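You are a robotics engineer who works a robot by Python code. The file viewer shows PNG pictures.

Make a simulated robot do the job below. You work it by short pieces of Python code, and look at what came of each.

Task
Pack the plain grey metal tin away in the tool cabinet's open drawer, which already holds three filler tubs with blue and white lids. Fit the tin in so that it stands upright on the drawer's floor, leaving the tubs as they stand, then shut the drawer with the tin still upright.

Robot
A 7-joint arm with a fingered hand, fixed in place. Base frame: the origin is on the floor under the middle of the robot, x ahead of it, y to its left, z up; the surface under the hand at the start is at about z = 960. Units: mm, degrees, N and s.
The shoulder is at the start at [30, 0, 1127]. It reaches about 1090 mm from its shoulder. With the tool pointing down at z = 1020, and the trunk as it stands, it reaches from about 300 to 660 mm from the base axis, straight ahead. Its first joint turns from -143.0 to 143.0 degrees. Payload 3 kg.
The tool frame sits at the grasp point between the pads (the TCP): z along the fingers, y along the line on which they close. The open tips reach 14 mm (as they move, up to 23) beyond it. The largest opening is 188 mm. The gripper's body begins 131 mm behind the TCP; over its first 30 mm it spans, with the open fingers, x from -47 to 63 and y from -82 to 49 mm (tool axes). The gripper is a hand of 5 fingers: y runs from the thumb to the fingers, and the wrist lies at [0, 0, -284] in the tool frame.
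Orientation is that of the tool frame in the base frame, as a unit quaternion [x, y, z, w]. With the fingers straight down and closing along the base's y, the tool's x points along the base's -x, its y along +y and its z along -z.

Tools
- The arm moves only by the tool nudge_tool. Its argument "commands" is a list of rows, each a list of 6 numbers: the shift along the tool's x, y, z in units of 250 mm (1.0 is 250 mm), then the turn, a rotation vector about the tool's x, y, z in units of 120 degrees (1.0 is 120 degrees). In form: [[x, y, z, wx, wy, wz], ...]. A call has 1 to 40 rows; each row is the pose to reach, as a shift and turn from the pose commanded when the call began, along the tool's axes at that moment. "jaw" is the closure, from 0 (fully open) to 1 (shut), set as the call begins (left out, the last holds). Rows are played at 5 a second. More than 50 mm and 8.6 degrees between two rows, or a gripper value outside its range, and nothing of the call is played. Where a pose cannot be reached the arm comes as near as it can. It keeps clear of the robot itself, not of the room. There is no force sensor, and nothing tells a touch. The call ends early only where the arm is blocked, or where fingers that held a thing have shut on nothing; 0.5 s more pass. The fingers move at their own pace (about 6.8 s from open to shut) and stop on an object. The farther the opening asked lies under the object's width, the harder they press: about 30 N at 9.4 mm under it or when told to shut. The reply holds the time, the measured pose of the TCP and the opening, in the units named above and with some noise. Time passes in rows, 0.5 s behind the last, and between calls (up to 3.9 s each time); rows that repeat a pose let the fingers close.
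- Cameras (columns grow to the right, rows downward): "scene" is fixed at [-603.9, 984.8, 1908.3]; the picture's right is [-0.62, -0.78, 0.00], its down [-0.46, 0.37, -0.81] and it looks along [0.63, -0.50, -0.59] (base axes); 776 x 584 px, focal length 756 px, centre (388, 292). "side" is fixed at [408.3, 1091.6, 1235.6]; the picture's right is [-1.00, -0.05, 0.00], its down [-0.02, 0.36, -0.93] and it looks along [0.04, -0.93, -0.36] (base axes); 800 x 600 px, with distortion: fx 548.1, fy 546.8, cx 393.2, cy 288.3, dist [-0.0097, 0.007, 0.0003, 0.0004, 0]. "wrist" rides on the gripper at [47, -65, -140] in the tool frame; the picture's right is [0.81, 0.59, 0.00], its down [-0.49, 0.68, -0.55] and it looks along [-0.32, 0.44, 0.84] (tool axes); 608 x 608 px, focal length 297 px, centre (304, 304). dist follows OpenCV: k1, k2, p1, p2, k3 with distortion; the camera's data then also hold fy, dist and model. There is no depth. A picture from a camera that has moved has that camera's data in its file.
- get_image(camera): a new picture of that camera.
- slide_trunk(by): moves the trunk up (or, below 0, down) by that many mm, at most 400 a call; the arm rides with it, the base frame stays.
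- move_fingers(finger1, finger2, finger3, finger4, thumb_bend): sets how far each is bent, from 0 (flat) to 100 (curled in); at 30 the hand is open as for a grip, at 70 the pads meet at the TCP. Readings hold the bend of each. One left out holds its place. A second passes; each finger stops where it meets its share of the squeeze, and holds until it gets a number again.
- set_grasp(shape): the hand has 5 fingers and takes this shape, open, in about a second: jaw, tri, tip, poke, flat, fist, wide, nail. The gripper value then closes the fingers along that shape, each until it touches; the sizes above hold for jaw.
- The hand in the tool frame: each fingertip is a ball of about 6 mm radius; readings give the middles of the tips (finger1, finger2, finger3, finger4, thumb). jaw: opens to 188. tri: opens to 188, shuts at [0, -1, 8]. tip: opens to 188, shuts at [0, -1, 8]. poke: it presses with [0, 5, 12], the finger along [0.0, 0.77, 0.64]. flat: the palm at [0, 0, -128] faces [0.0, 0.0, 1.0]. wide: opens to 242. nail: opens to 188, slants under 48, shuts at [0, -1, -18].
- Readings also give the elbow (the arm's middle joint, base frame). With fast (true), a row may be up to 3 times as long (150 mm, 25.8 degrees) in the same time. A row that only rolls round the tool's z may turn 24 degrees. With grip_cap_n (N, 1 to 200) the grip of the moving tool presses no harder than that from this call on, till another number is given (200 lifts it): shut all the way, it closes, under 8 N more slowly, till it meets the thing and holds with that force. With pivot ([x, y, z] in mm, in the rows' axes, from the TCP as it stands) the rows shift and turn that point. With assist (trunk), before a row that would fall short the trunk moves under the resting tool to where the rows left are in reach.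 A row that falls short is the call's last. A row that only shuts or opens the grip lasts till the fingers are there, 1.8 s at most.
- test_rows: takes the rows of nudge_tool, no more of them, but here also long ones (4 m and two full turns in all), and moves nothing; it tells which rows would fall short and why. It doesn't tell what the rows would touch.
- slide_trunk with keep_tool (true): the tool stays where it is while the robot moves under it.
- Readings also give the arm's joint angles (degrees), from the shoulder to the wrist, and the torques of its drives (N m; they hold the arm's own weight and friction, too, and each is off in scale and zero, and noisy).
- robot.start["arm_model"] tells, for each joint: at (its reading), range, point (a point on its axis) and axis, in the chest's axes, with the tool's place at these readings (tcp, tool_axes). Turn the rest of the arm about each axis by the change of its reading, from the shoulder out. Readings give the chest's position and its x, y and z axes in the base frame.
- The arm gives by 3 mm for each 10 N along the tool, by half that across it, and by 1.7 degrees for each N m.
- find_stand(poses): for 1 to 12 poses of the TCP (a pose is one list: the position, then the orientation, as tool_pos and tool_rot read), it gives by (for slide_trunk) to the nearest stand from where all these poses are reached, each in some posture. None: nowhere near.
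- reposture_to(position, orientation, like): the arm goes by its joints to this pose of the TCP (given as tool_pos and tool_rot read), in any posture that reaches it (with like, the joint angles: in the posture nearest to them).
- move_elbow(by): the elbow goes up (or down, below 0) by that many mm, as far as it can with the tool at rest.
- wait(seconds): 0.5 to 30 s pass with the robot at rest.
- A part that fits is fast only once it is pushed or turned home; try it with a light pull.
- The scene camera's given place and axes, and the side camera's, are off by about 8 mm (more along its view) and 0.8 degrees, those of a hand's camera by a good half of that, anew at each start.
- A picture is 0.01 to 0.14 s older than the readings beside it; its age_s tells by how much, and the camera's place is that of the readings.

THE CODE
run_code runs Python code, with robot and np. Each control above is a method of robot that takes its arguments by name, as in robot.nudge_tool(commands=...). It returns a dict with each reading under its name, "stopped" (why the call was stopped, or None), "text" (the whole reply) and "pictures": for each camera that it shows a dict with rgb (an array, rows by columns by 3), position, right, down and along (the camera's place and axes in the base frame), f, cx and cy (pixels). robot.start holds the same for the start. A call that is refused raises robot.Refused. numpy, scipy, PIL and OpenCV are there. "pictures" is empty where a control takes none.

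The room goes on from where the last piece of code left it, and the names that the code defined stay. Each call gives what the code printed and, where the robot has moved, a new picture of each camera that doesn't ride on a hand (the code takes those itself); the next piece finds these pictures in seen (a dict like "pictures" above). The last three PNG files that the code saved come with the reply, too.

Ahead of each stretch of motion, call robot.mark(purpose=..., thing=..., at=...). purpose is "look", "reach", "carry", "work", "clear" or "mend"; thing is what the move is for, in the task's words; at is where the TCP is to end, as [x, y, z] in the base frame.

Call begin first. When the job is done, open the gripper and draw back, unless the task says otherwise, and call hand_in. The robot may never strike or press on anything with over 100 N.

Request:
begin()

```text
The code runs in /workdir/runs/start0.
t: 0.0
tool_pos: [505.7, -249.6, 1249.6]
tool_rot: [0.0, 1.0, 0.0, 0.0]
opening: 188.0
shape: jaw
bend: [30.0, 30.0, 30.0, 30.0, 30.0]
fingertips: [[94.6, -30.9, 8.0], [59.1, 81.0, 8.0], [-58.5, 80.5, 7.6], [-94.4, -31.0, 8.3], [0.3, -100.1, 8.8]]
joint angles: [16.7, 16.2, 6.0, 3.4, -9.0, 38.9, -119.9]
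joint torques: [0.23, -13.3, -0.72, -3.47, -0.07, -0.15, 0.02]
elbow: [333.2, -150.4, 1541.8]
trunk travel left (down, up): [-235.0, 255.0]
chest position: [-0.2, 0.3, 1210.9]
chest axes: [[1.0, 0.0004, 0.0], [-0.0004, 1.0, 0.0], [0.0, 0.0, 1.0]]
at 0 s; pictures: scene, side
```

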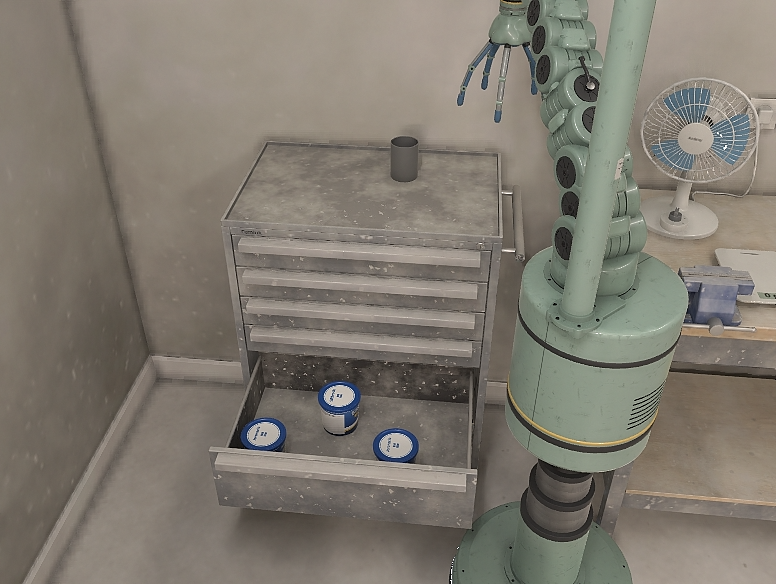

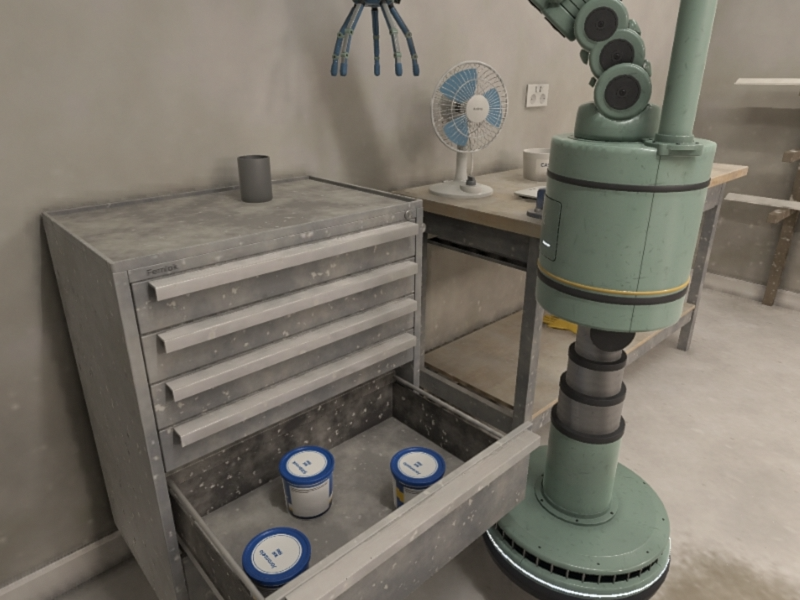

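```python
import numpy as np, cv2
from PIL import Image
s=robot.start
for k,v in s.items():
    if k not in('pictures','text'): print(k,v)
for k,p in s['pictures'].items():
    print(k,{a:b for a,b in p.items() if a!='rgb'})
w=robot.get_image(camera='wrist')
print(w.keys())
pw=w['pictures']['wrist']
print({a:b for a,b in pw.items() if a!='rgb'})
Image.fromarray(pw['rgb']).save('wrist0.png')
Image.fromarray(s['pictures']['scene']['rgb']).resize((1552,1168),Image.LANCZOS).save('scene0.png')
Image.fromarray(s['pictures']['side']['rgb']).resize((1600,1200),Image.LANCZOS).save('side0.png')
```

```text
stopped None
t 0.0
tool_pos [505.7, -249.6, 1249.6]
tool_rot [0.0, 1.0, 0.0, 0.0]
opening 188.0
shape jaw
bend [30.0, 30.0, 30.0, 30.0, 30.0]
fingertips [[94.6, -30.9, 8.0], [59.1, 81.0, 8.0], [-58.5, 80.5, 7.6], [-94.4, -31.0, 8.3], [0.3, -100.1, 8.8]]
joint angles [16.7, 16.2, 6.0, 3.4, -9.0, 38.9, -119.9]
joint torques [0.23, -13.3, -0.72, -3.47, -0.07, -0.15, 0.02]
elbow [333.2, -150.4, 1541.8]
trunk travel left (down, up) [-235.0, 255.0]
chest position [-0.2, 0.3, 1210.9]
chest axes [[1.0, 0.0004, 0.0], [-0.0004, 1.0, 0.0], [0.0, 0.0, 1.0]]
arm_model {'at': [16.65, 16.17, 6.05, 3.45, -8.96, 38.93, -119.85], 'range': [[-141.0, 141.0], [-24.0, 37.0], [-36.0, 36.0], [-17.0, 37.0], [-164.0, 164.0], [-39.0, 39.0], [-172.0, 172.0]], 'point': [[30.0, 0.0, -85.0], [77.2, -14.1, 109.4], [162.2, -46.2, 189.5], [330.6, -149.2, 329.2], [377.5, -176.2, 356.5], [505.6, -249.6, 322.0], [505.6, -249.6, 262.0]], 'axis': [[0.0, 0.0, -1.0], [0.8596, 2.8742, 0.0], [1.2694, -0.3796, -1.4982], [1.7222, 3.5673, 0.5552], [0.7745, -0.444, 0.4506], [1.4923, 2.6025, -0.0005], [-0.0002, -0.0001, -1.0]], 'slides': [False, False, False, False, False, False, False], 'tcp': [505.6, -249.6, 38.2], 'tool_axes':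 [[-1.0, -0.0004, 0.0002], [-0.0004, 1.0, -0.0001], [-0.0002, -0.0001, -1.0]]}
scene {'position': array([-603.9,  984.8, 1908.3]), 'right': array([-0.6246, -0.7809,  0.    ]), 'down': array([-0.4607,  0.3685, -0.8075]), 'along': array([ 0.6306, -0.5044, -0.5899]), 'f': 756.5, 'cx': 388.0, 'cy': 292.0, 'age_s': 0.023}
wrist {'position': array([ 458.1, -313.8, 1390.9]), 'right': array([-8.101e-01,  5.863e-01, -3.000e-04]), 'down': array([0.4917, 0.6796, 0.5444]), 'along': array([ 0.3194,  0.4409, -0.8387]), 'f': 297.4, 'cx': 304.0, 'cy': 304.0, 'age_s': 0.042}
side {'position': array([ 408.3, 1091.6, 1235.6]), 'right': array([-0.9989, -0.0465,  0.    ]), 'down': array([-0.017 ,  0.3645, -0.9311]), 'along': array([ 0.0433, -0.93  , -0.3649]), 'f': 548.1, 'cx': 393.2, 'cy': 288.3, 'fy': 546.8, 'dist': array([-0.0097,  0.007 ,  0.0003,  0.0004,  0.    ]), 'model': 'radial', 'age_s': 0.053}
dict_keys(['stopped', 'text', 'taken', 'pictures'])
{'position': array([ 458.1, -313.8, 1390.9]), 'right': array([-8.101e-01,  5.863e-01, -3.000e-04]), 'down': array([0.4917, 0.6796, 0.5444]), 'along': array([ 0.3194,  0.4409, -0.8387]), 'f': 297.4, 'cx': 304.0, 'cy': 304.0, 'age_s': 0.042}
at 0 s; pictures: wrist0.png, scene0.png, side0.png
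```

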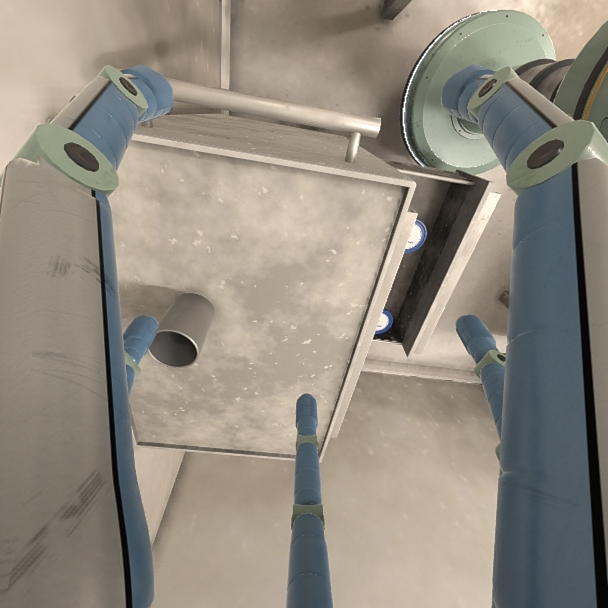

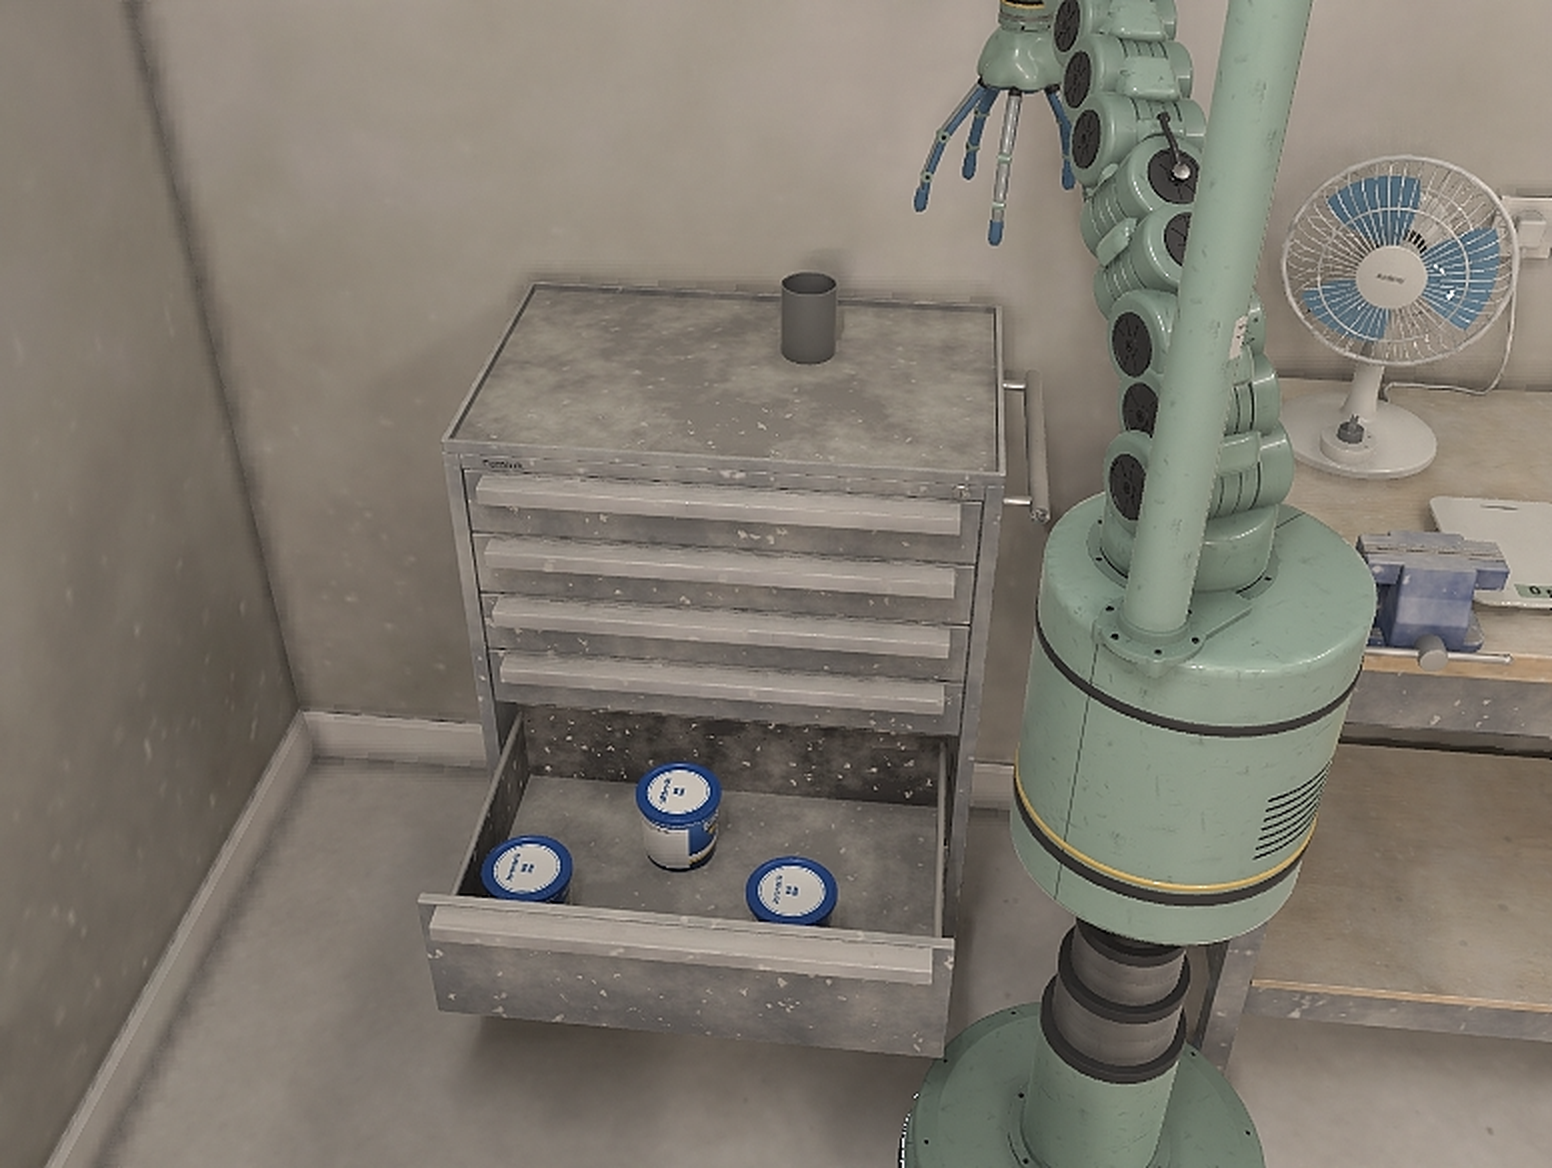

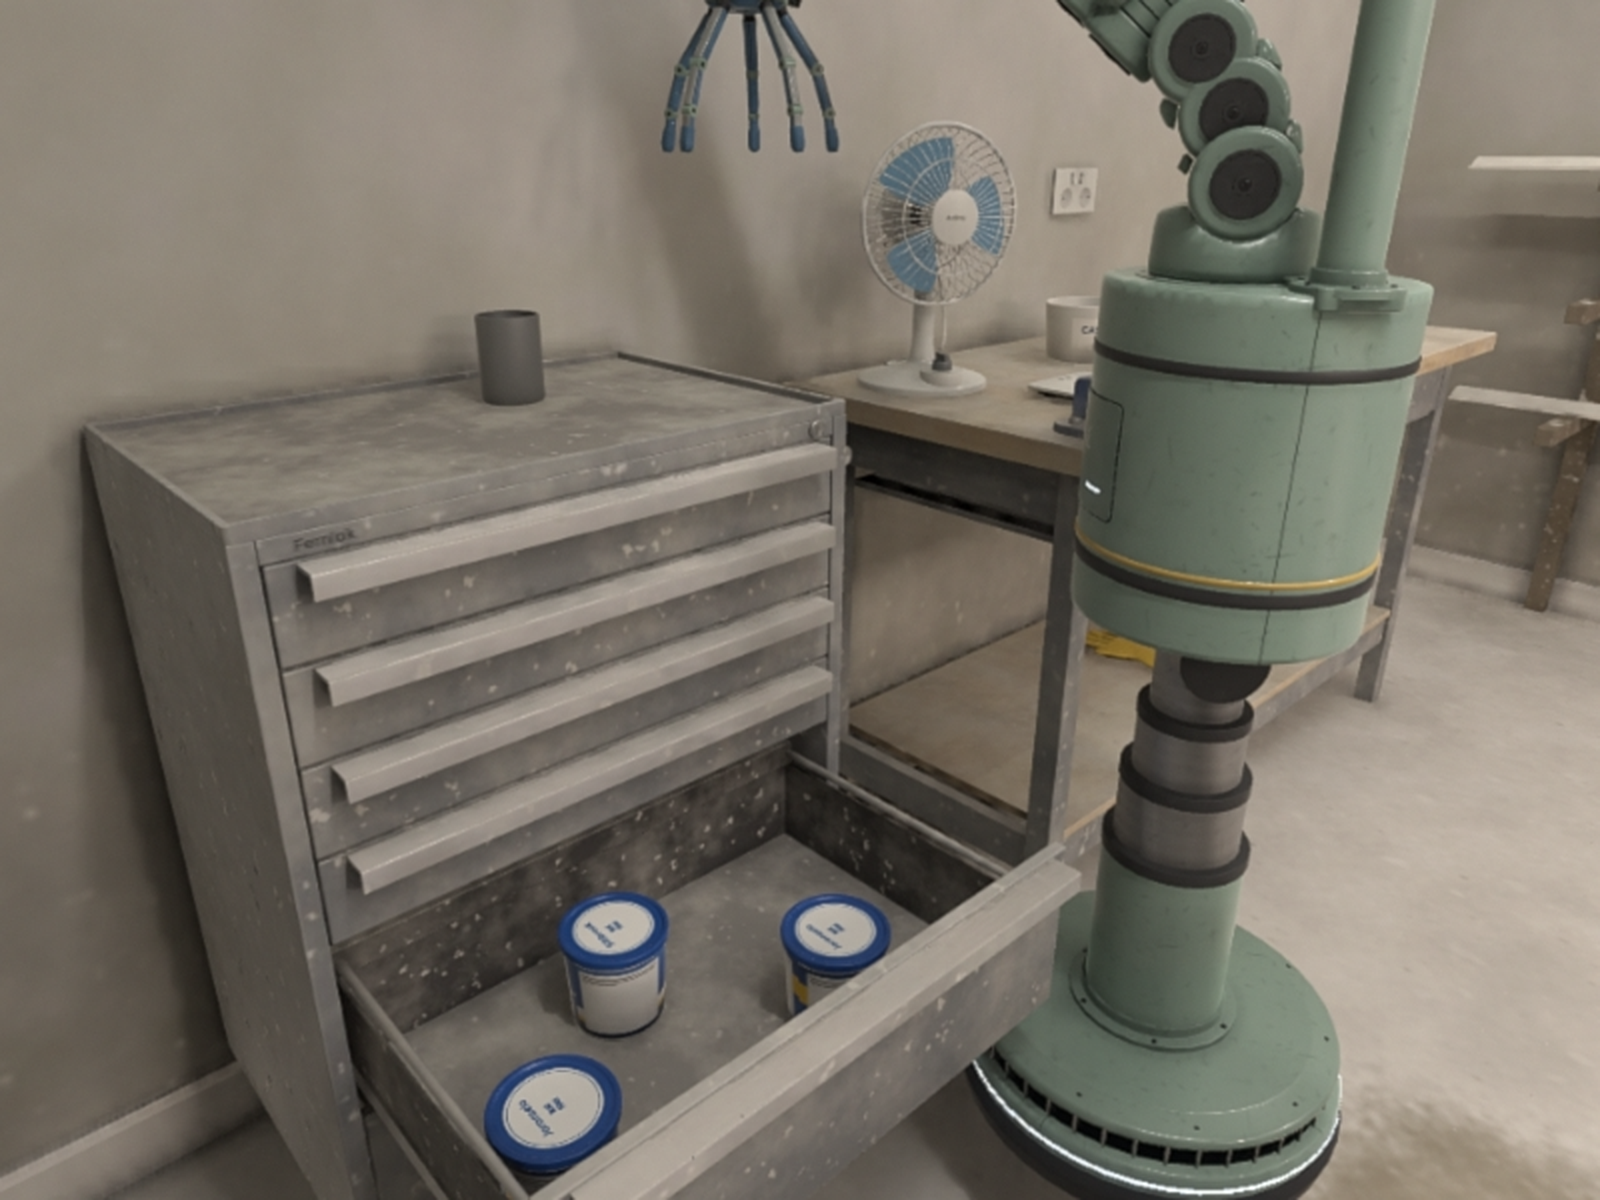

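```python
from scipy.spatial.transform import Rotation as Rot
P0=dict(s['pictures'])
def ray(p,uv):
    u,v=uv
    if 'dist' in p:
        K=np.array([[p['f'],0,p['cx']],[0,p['fy'],p['cy']],[0,0,1.]])
        x,y=cv2.undistortPoints(np.array([[[u,v]]],float),K,np.array(p['dist']))[0,0]
    else: x,y=(u-p['cx'])/p['f'],(v-p['cy'])/p['f']
    d=x*np.array(p['right'])+y*np.array(p['down'])+np.array(p['along'])
    return np.array(p['position'],float),d/np.linalg.norm(d)
def proj(p,X):
    X=np.atleast_2d(X)-np.array(p['position'])
    x=X@np.array(p['right']);y=X@np.array(p['down']);z=X@np.array(p['along'])
    x=x/z;y=y/z
    if 'dist' in p:
        k1,k2,p1,p2,k3=p['dist'];r2=x*x+y*y;k=1+k1*r2+k2*r2*r2+k3*r2**3
        x,y=x*k+2*p1*x*y+p2*(r2+2*x*x),y*k+p1*(r2+2*y*y)+2*p2*x*y
    return np.stack([p['cx']+p['f']*x,p['cy']+p.get('fy',p['f'])*y],1)
def tri(obs):
    A=np.zeros((3,3));b=np.zeros(3);rs=[]
    for p,uv in obs:
        o,d=ray(p,uv);M=np.eye(3)-np.outer(d,d);A+=M;b+=M@o;rs.append((o,M))
    X=np.linalg.solve(A,b)
    return X,[round(float(np.linalg.norm(M@(X-o))),1) for o,M in rs]
def onz(p,uv,z):
    o,d=ray(p,uv);return o+d*(z-o[2])/d[2]
np.set_printoptions(precision=1,suppress=True,linewidth=160)
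sc,sd,wr=P0['scene'],P0['side'],P0['wrist']
pts={'cabFL':[(444,438),(224,530)],'cabFR':[(1004,474),(846,401)],'cabBL':[(533,281),(85,426)],'cabBR':[(1002,305),(618,351)],
'tintop':[(809,283),(507,315)],'drFL':[(418,895),None],'drFR':[(954,940),(1062,846)],
'tub1':[(679,791),(614,925)],'tub2':[(792,890),(835,929)],'tub3':[(527,868),(553,1107)],
'floorBR':[(938,806),(785,832)],'floorBL':[(530,775),(400,1036)]}
for k,(a,b) in pts.items():
    if b is None: continue
    print(k,*tri([(sc,np.array(a)/2-.25),(sd,np.array(b)/2-.25)]))
def crop(p,box,sc_,name,marks=None):
    x0,y0,x1,y1=box
    im=cv2.resize(np.ascontiguousarray(p['rgb'][y0:y1,x0:x1]),None,fx=sc_,fy=sc_,interpolation=cv2.INTER_CUBIC)
    step=10 if sc_>=6 else (20 if sc_>=4 else 50)
    for x in range((x0//step+1)*step,x1,step):
        X=int((x-x0+.5)*sc_);cv2.line(im,(X,0),(X,8),(255,255,0),1);cv2.putText(im,str(x),(X-12,20),0,.4,(255,255,0),1)
    for y in range((y0//step+1)*step,y1,step):
        Y=int((y-y0+.5)*sc_);cv2.line(im,(0,Y),(8,Y),(255,255,0),1);cv2.putText(im,str(y),(10,Y+4),0,.4,(255,255,0),1)
    if marks is not None:
        for u,v in marks: cv2.circle(im,(int(round((u-x0+.5)*sc_)),int(round((v-y0+.5)*sc_))),1,(255,0,0),-1)
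    Image.fromarray(im).save(name)
def tips(r):
    return Rot.from_quat(r['tool_rot']).apply(np.array(r['fingertips']))+np.array(r['tool_pos'])
crop(sc,(370,20,560,200),6,'a.png',proj(sc,tips(s)))
crop(sd,(220,20,440,220),6,'b.png',proj(sd,tips(s)))
crop(wr,(0,0,608,608),2,'c.png',proj(wr,tips(s)))
```

```text
cabFL [886.1 307.6 963.8] [5.2, 5.2]
cabFR [ 400.7 -159.7  967.8] [4.0, 4.0]
cabBL [1208.6  -12.5  963.8] [2.5, 2.5]
cabBR [ 727.2 -488.8  964.2] [1.5, 1.5]
tintop [ 796.2 -190.9 1057.7] [2.9, 2.9]
drFR [168.3 109.  557.6] [6.7, 6.7]
tub1 [635.1 162.3 477.2] [3.3, 3.3]
tub2 [403.3 154.8 475.5] [3.7, 3.7]
tub3 [642.4 395.8 476. ] [4.1, 4.1]
floorBR [ 471.5 -171.8  369.1] [3.6, 3.6]
floorBL [822.5 286.1 439.6] [4.7, 4.7]
at 0 s; pictures: a.png, b.png, c.png
```

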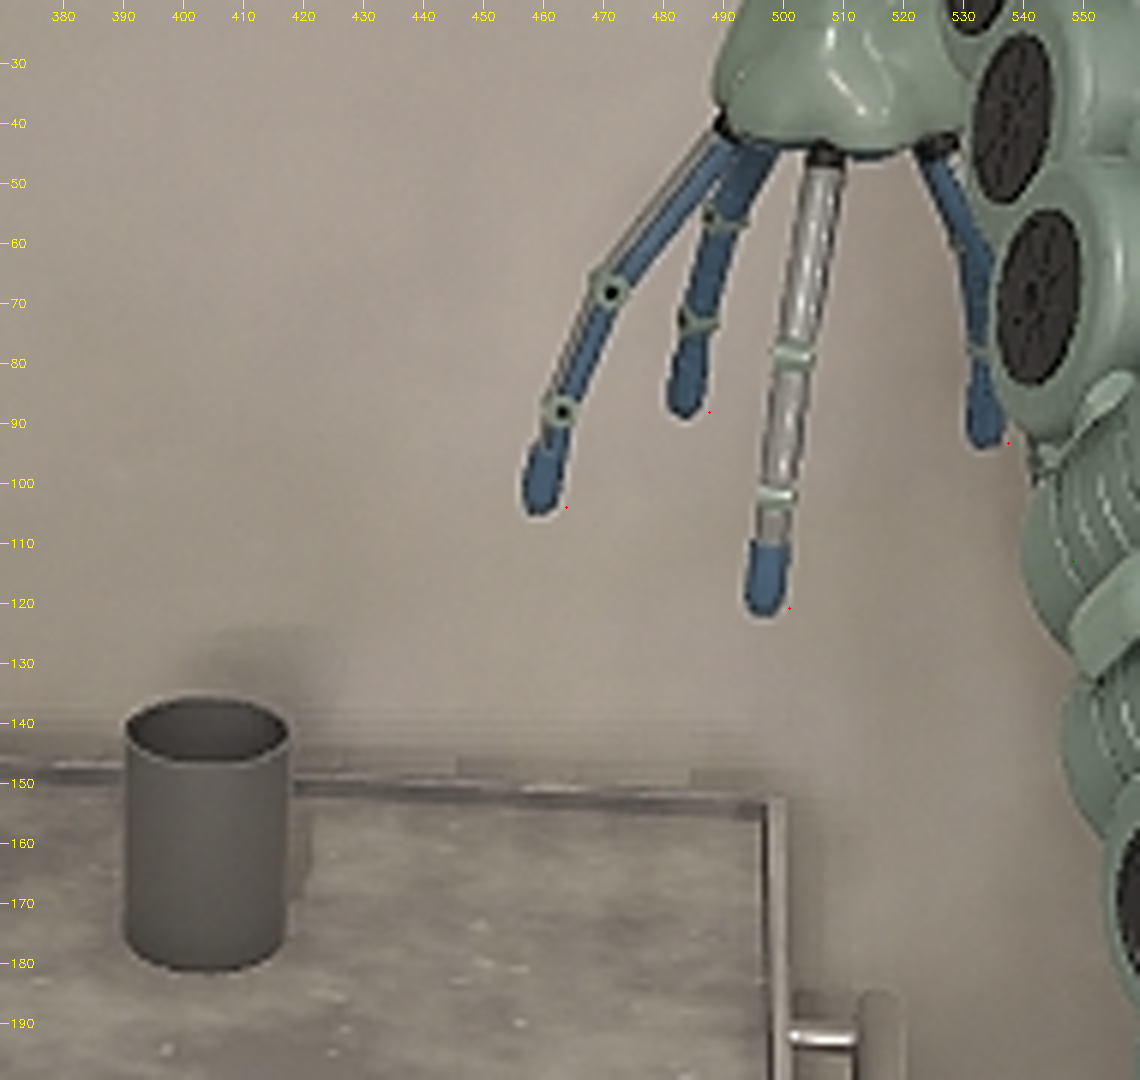

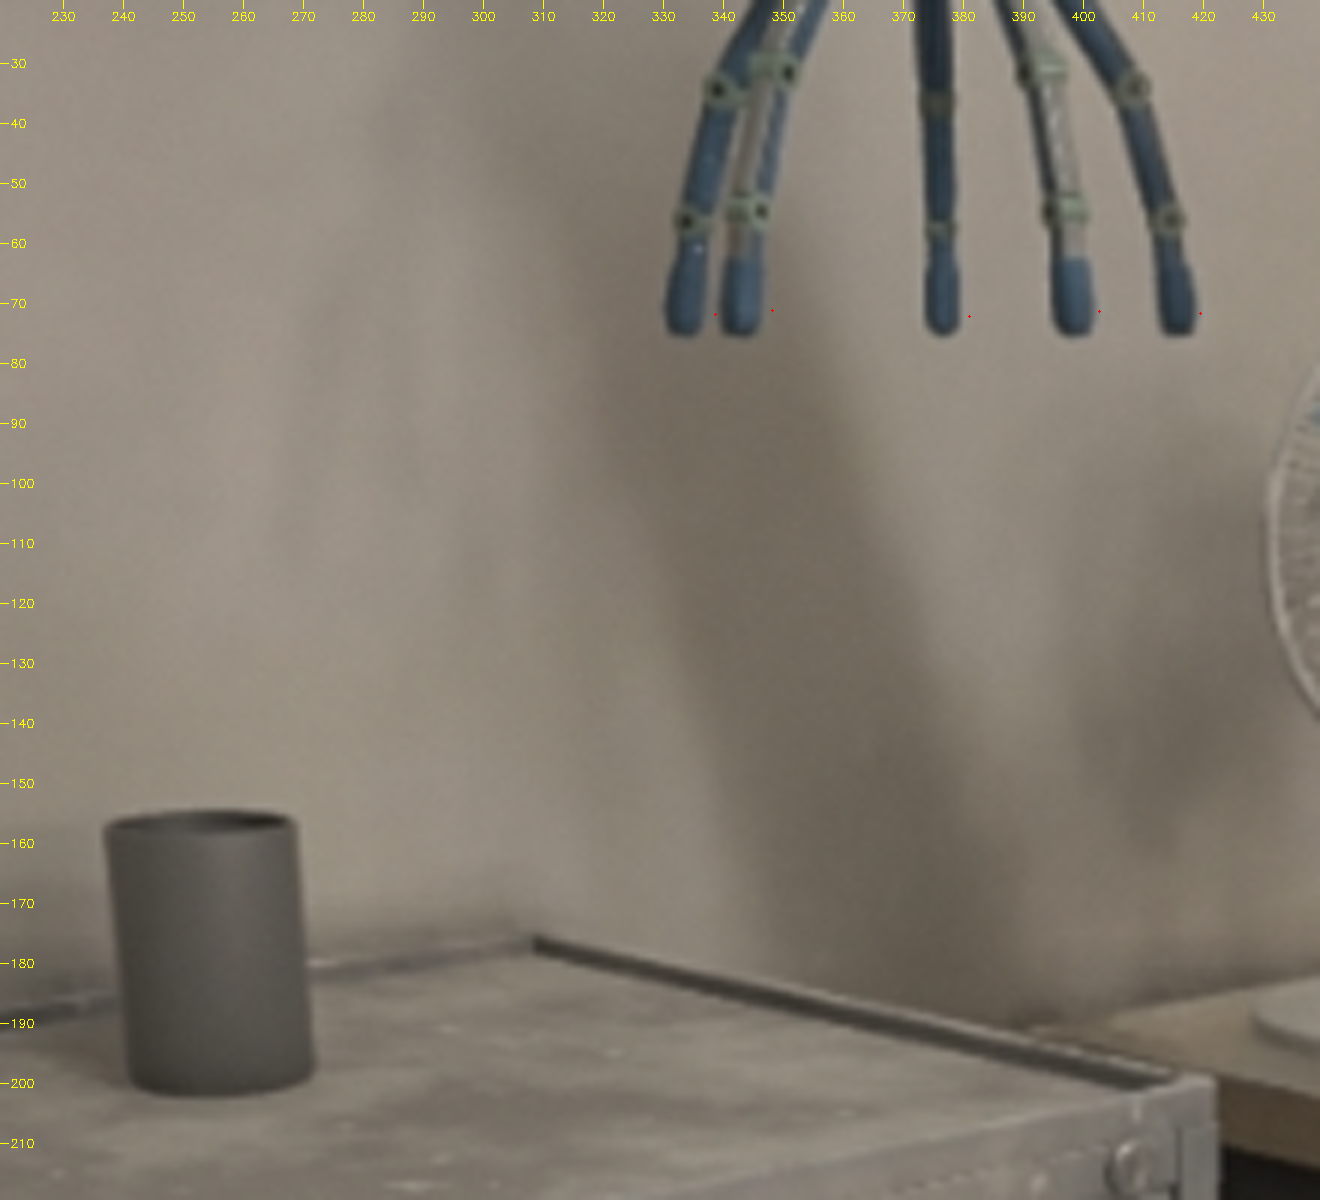

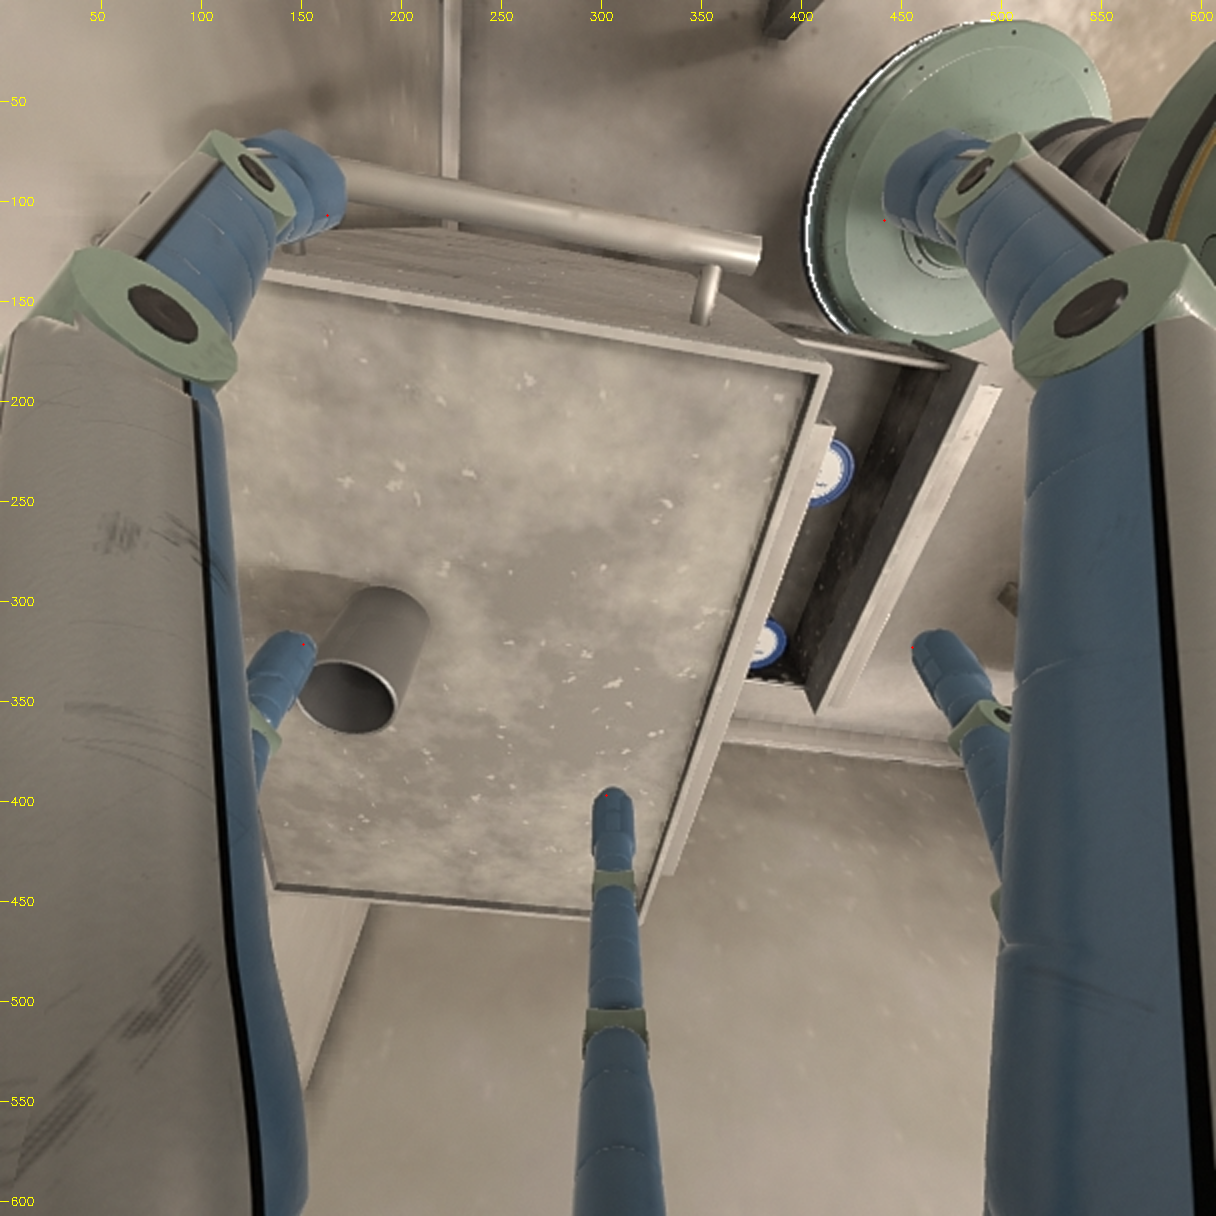

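```python
crop(sc,(200,330,500,545),5,'a.png')
crop(sd,(150,340,560,600),4,'b.png')
crop(wr,(340,140,530,380),6,'c.png')
```

```text
at 0 s; pictures: a.png, b.png, c.png
```

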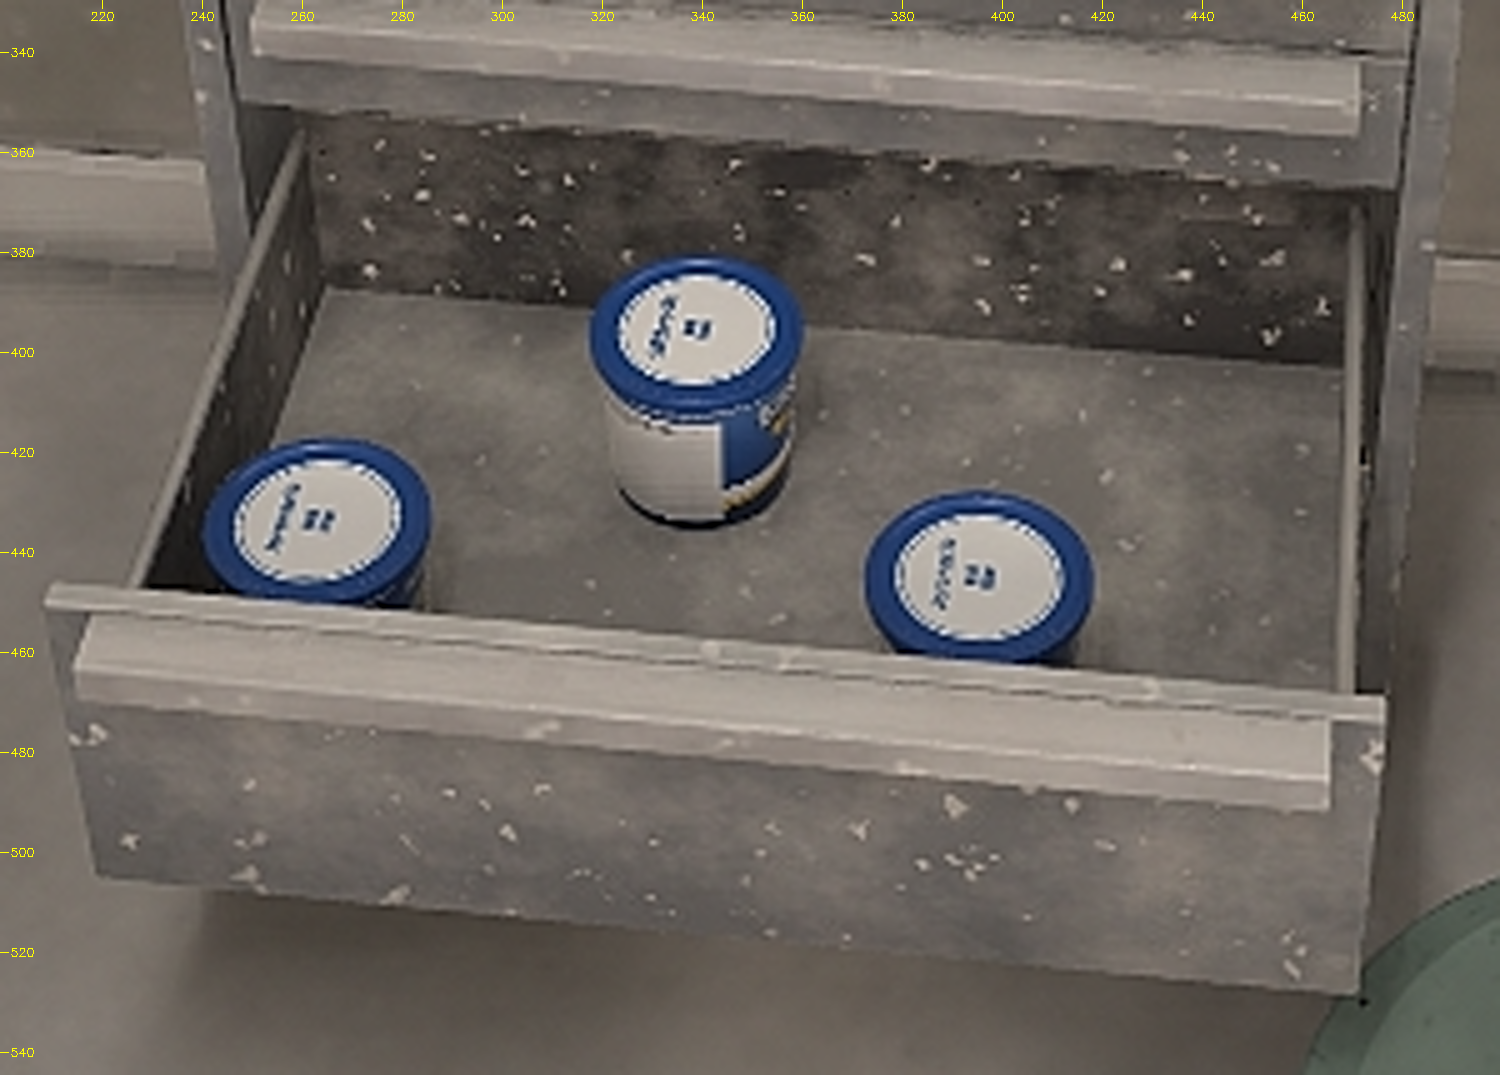

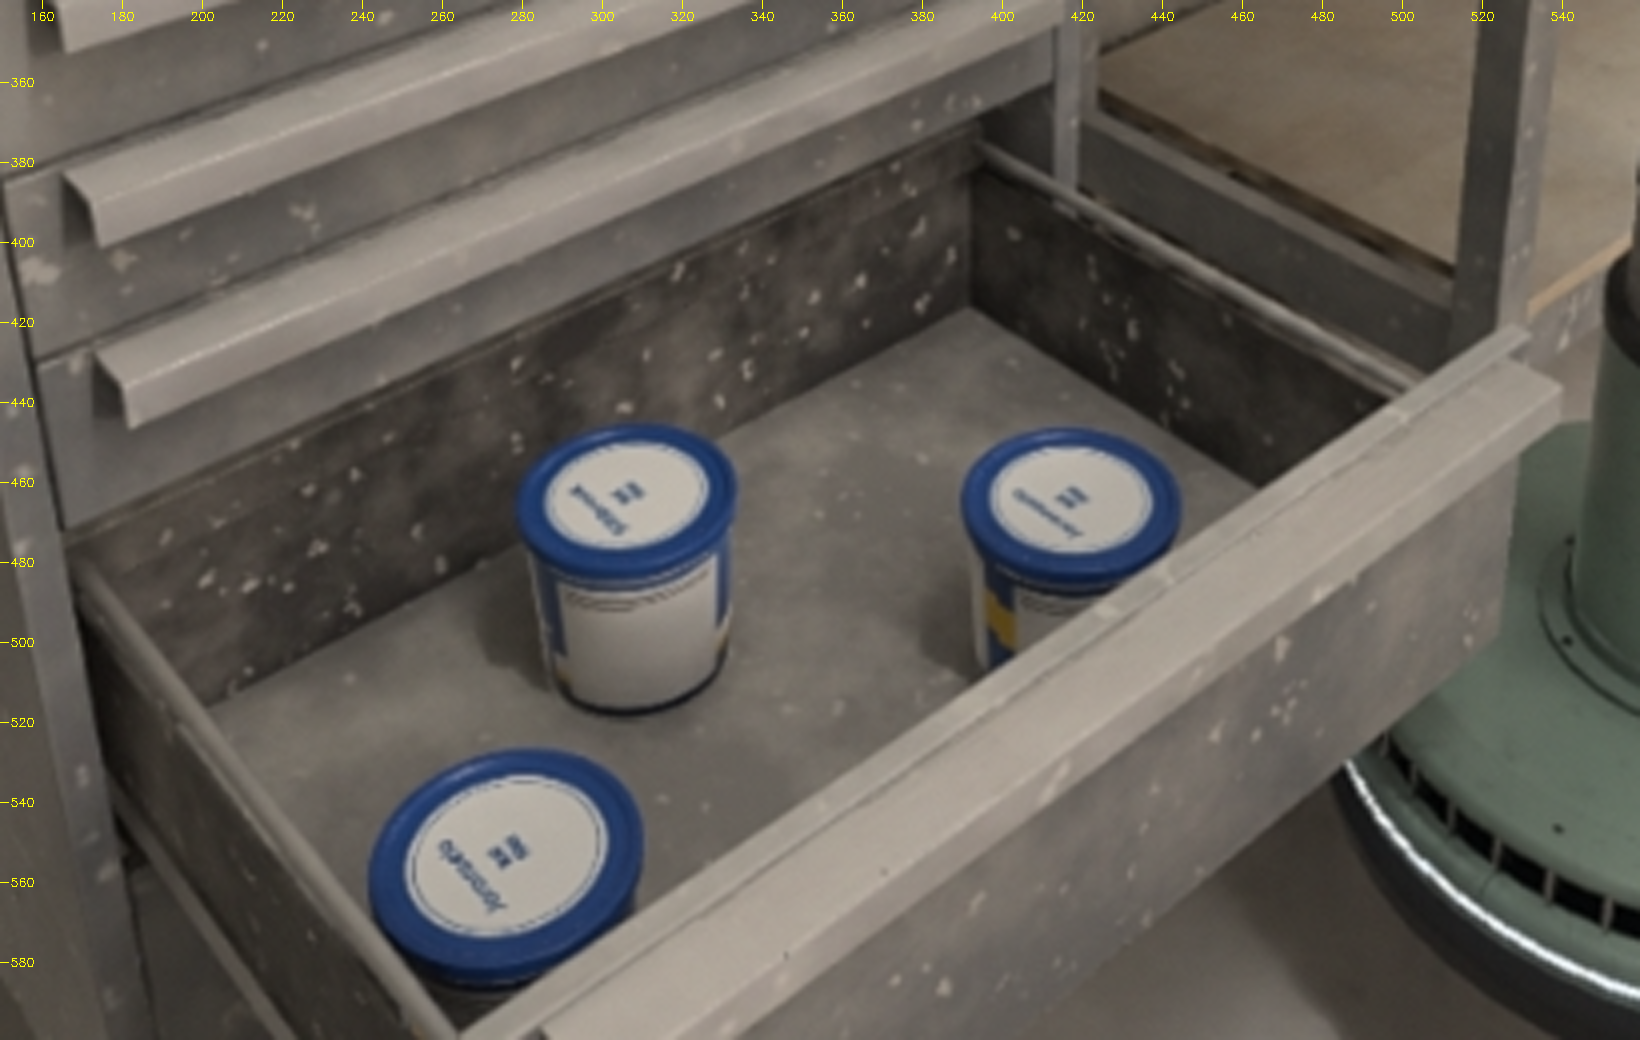

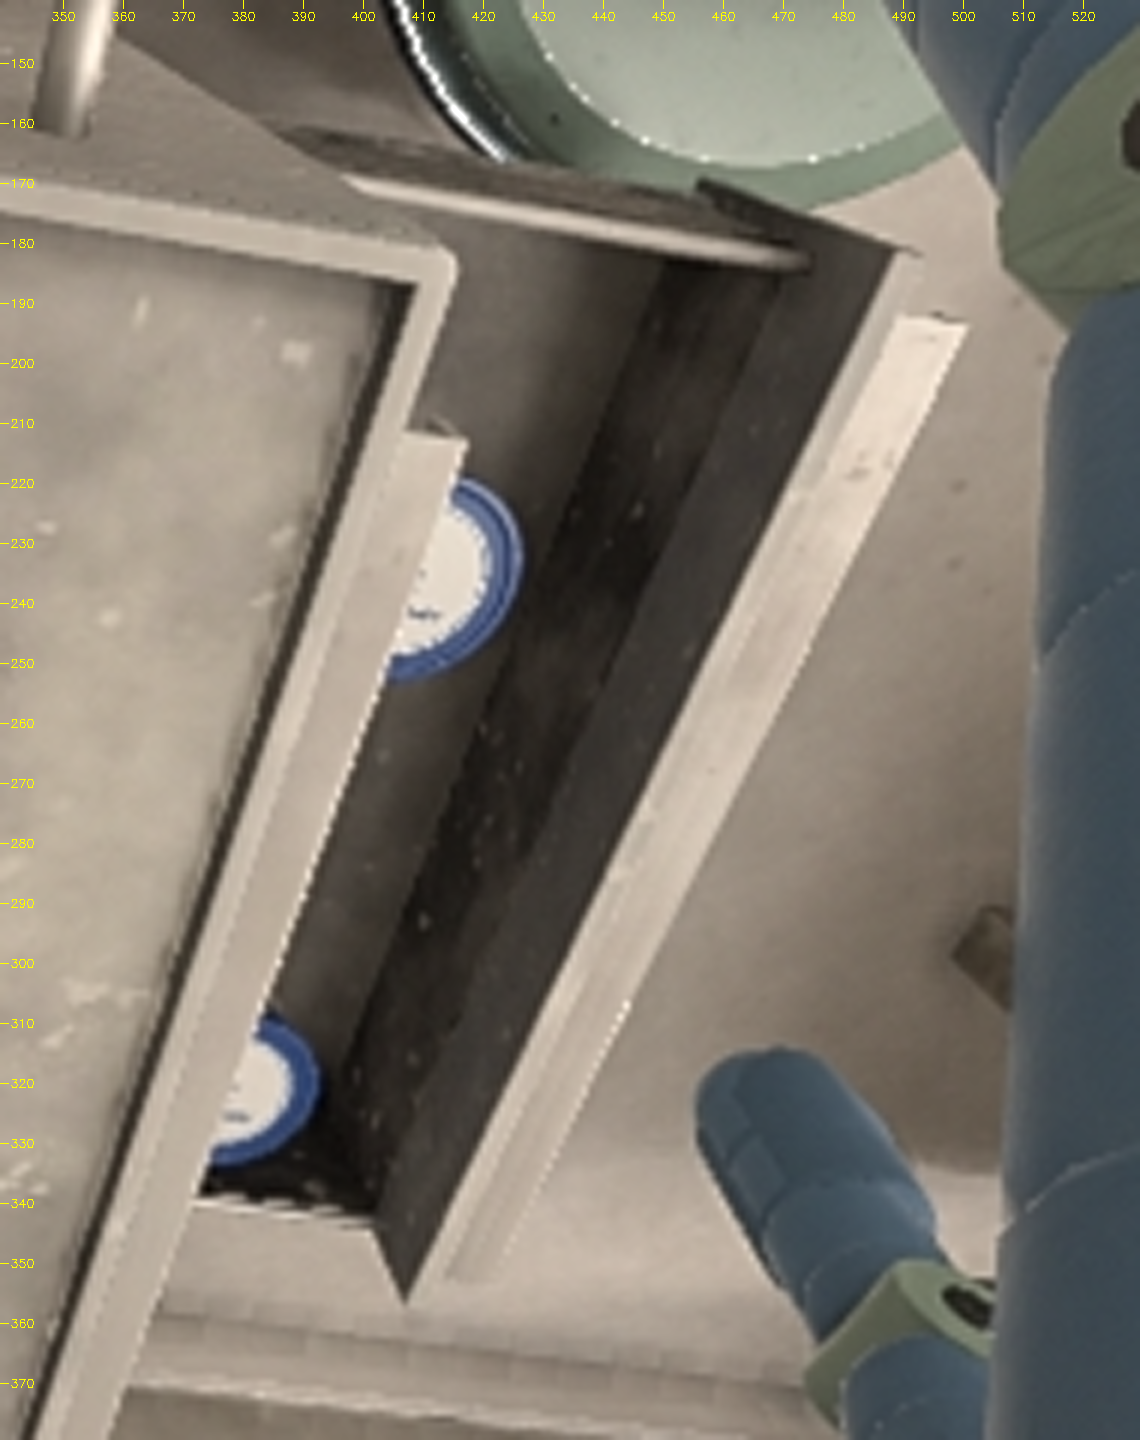

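```python
crop(sc,(210,125,540,370),5,'a.png')
crop(sd,(30,140,440,480),4,'b.png')
crop(wr,(120,280,350,480),6,'c.png')
```

```text
at 0 s; pictures: a.png, b.png, c.png
```

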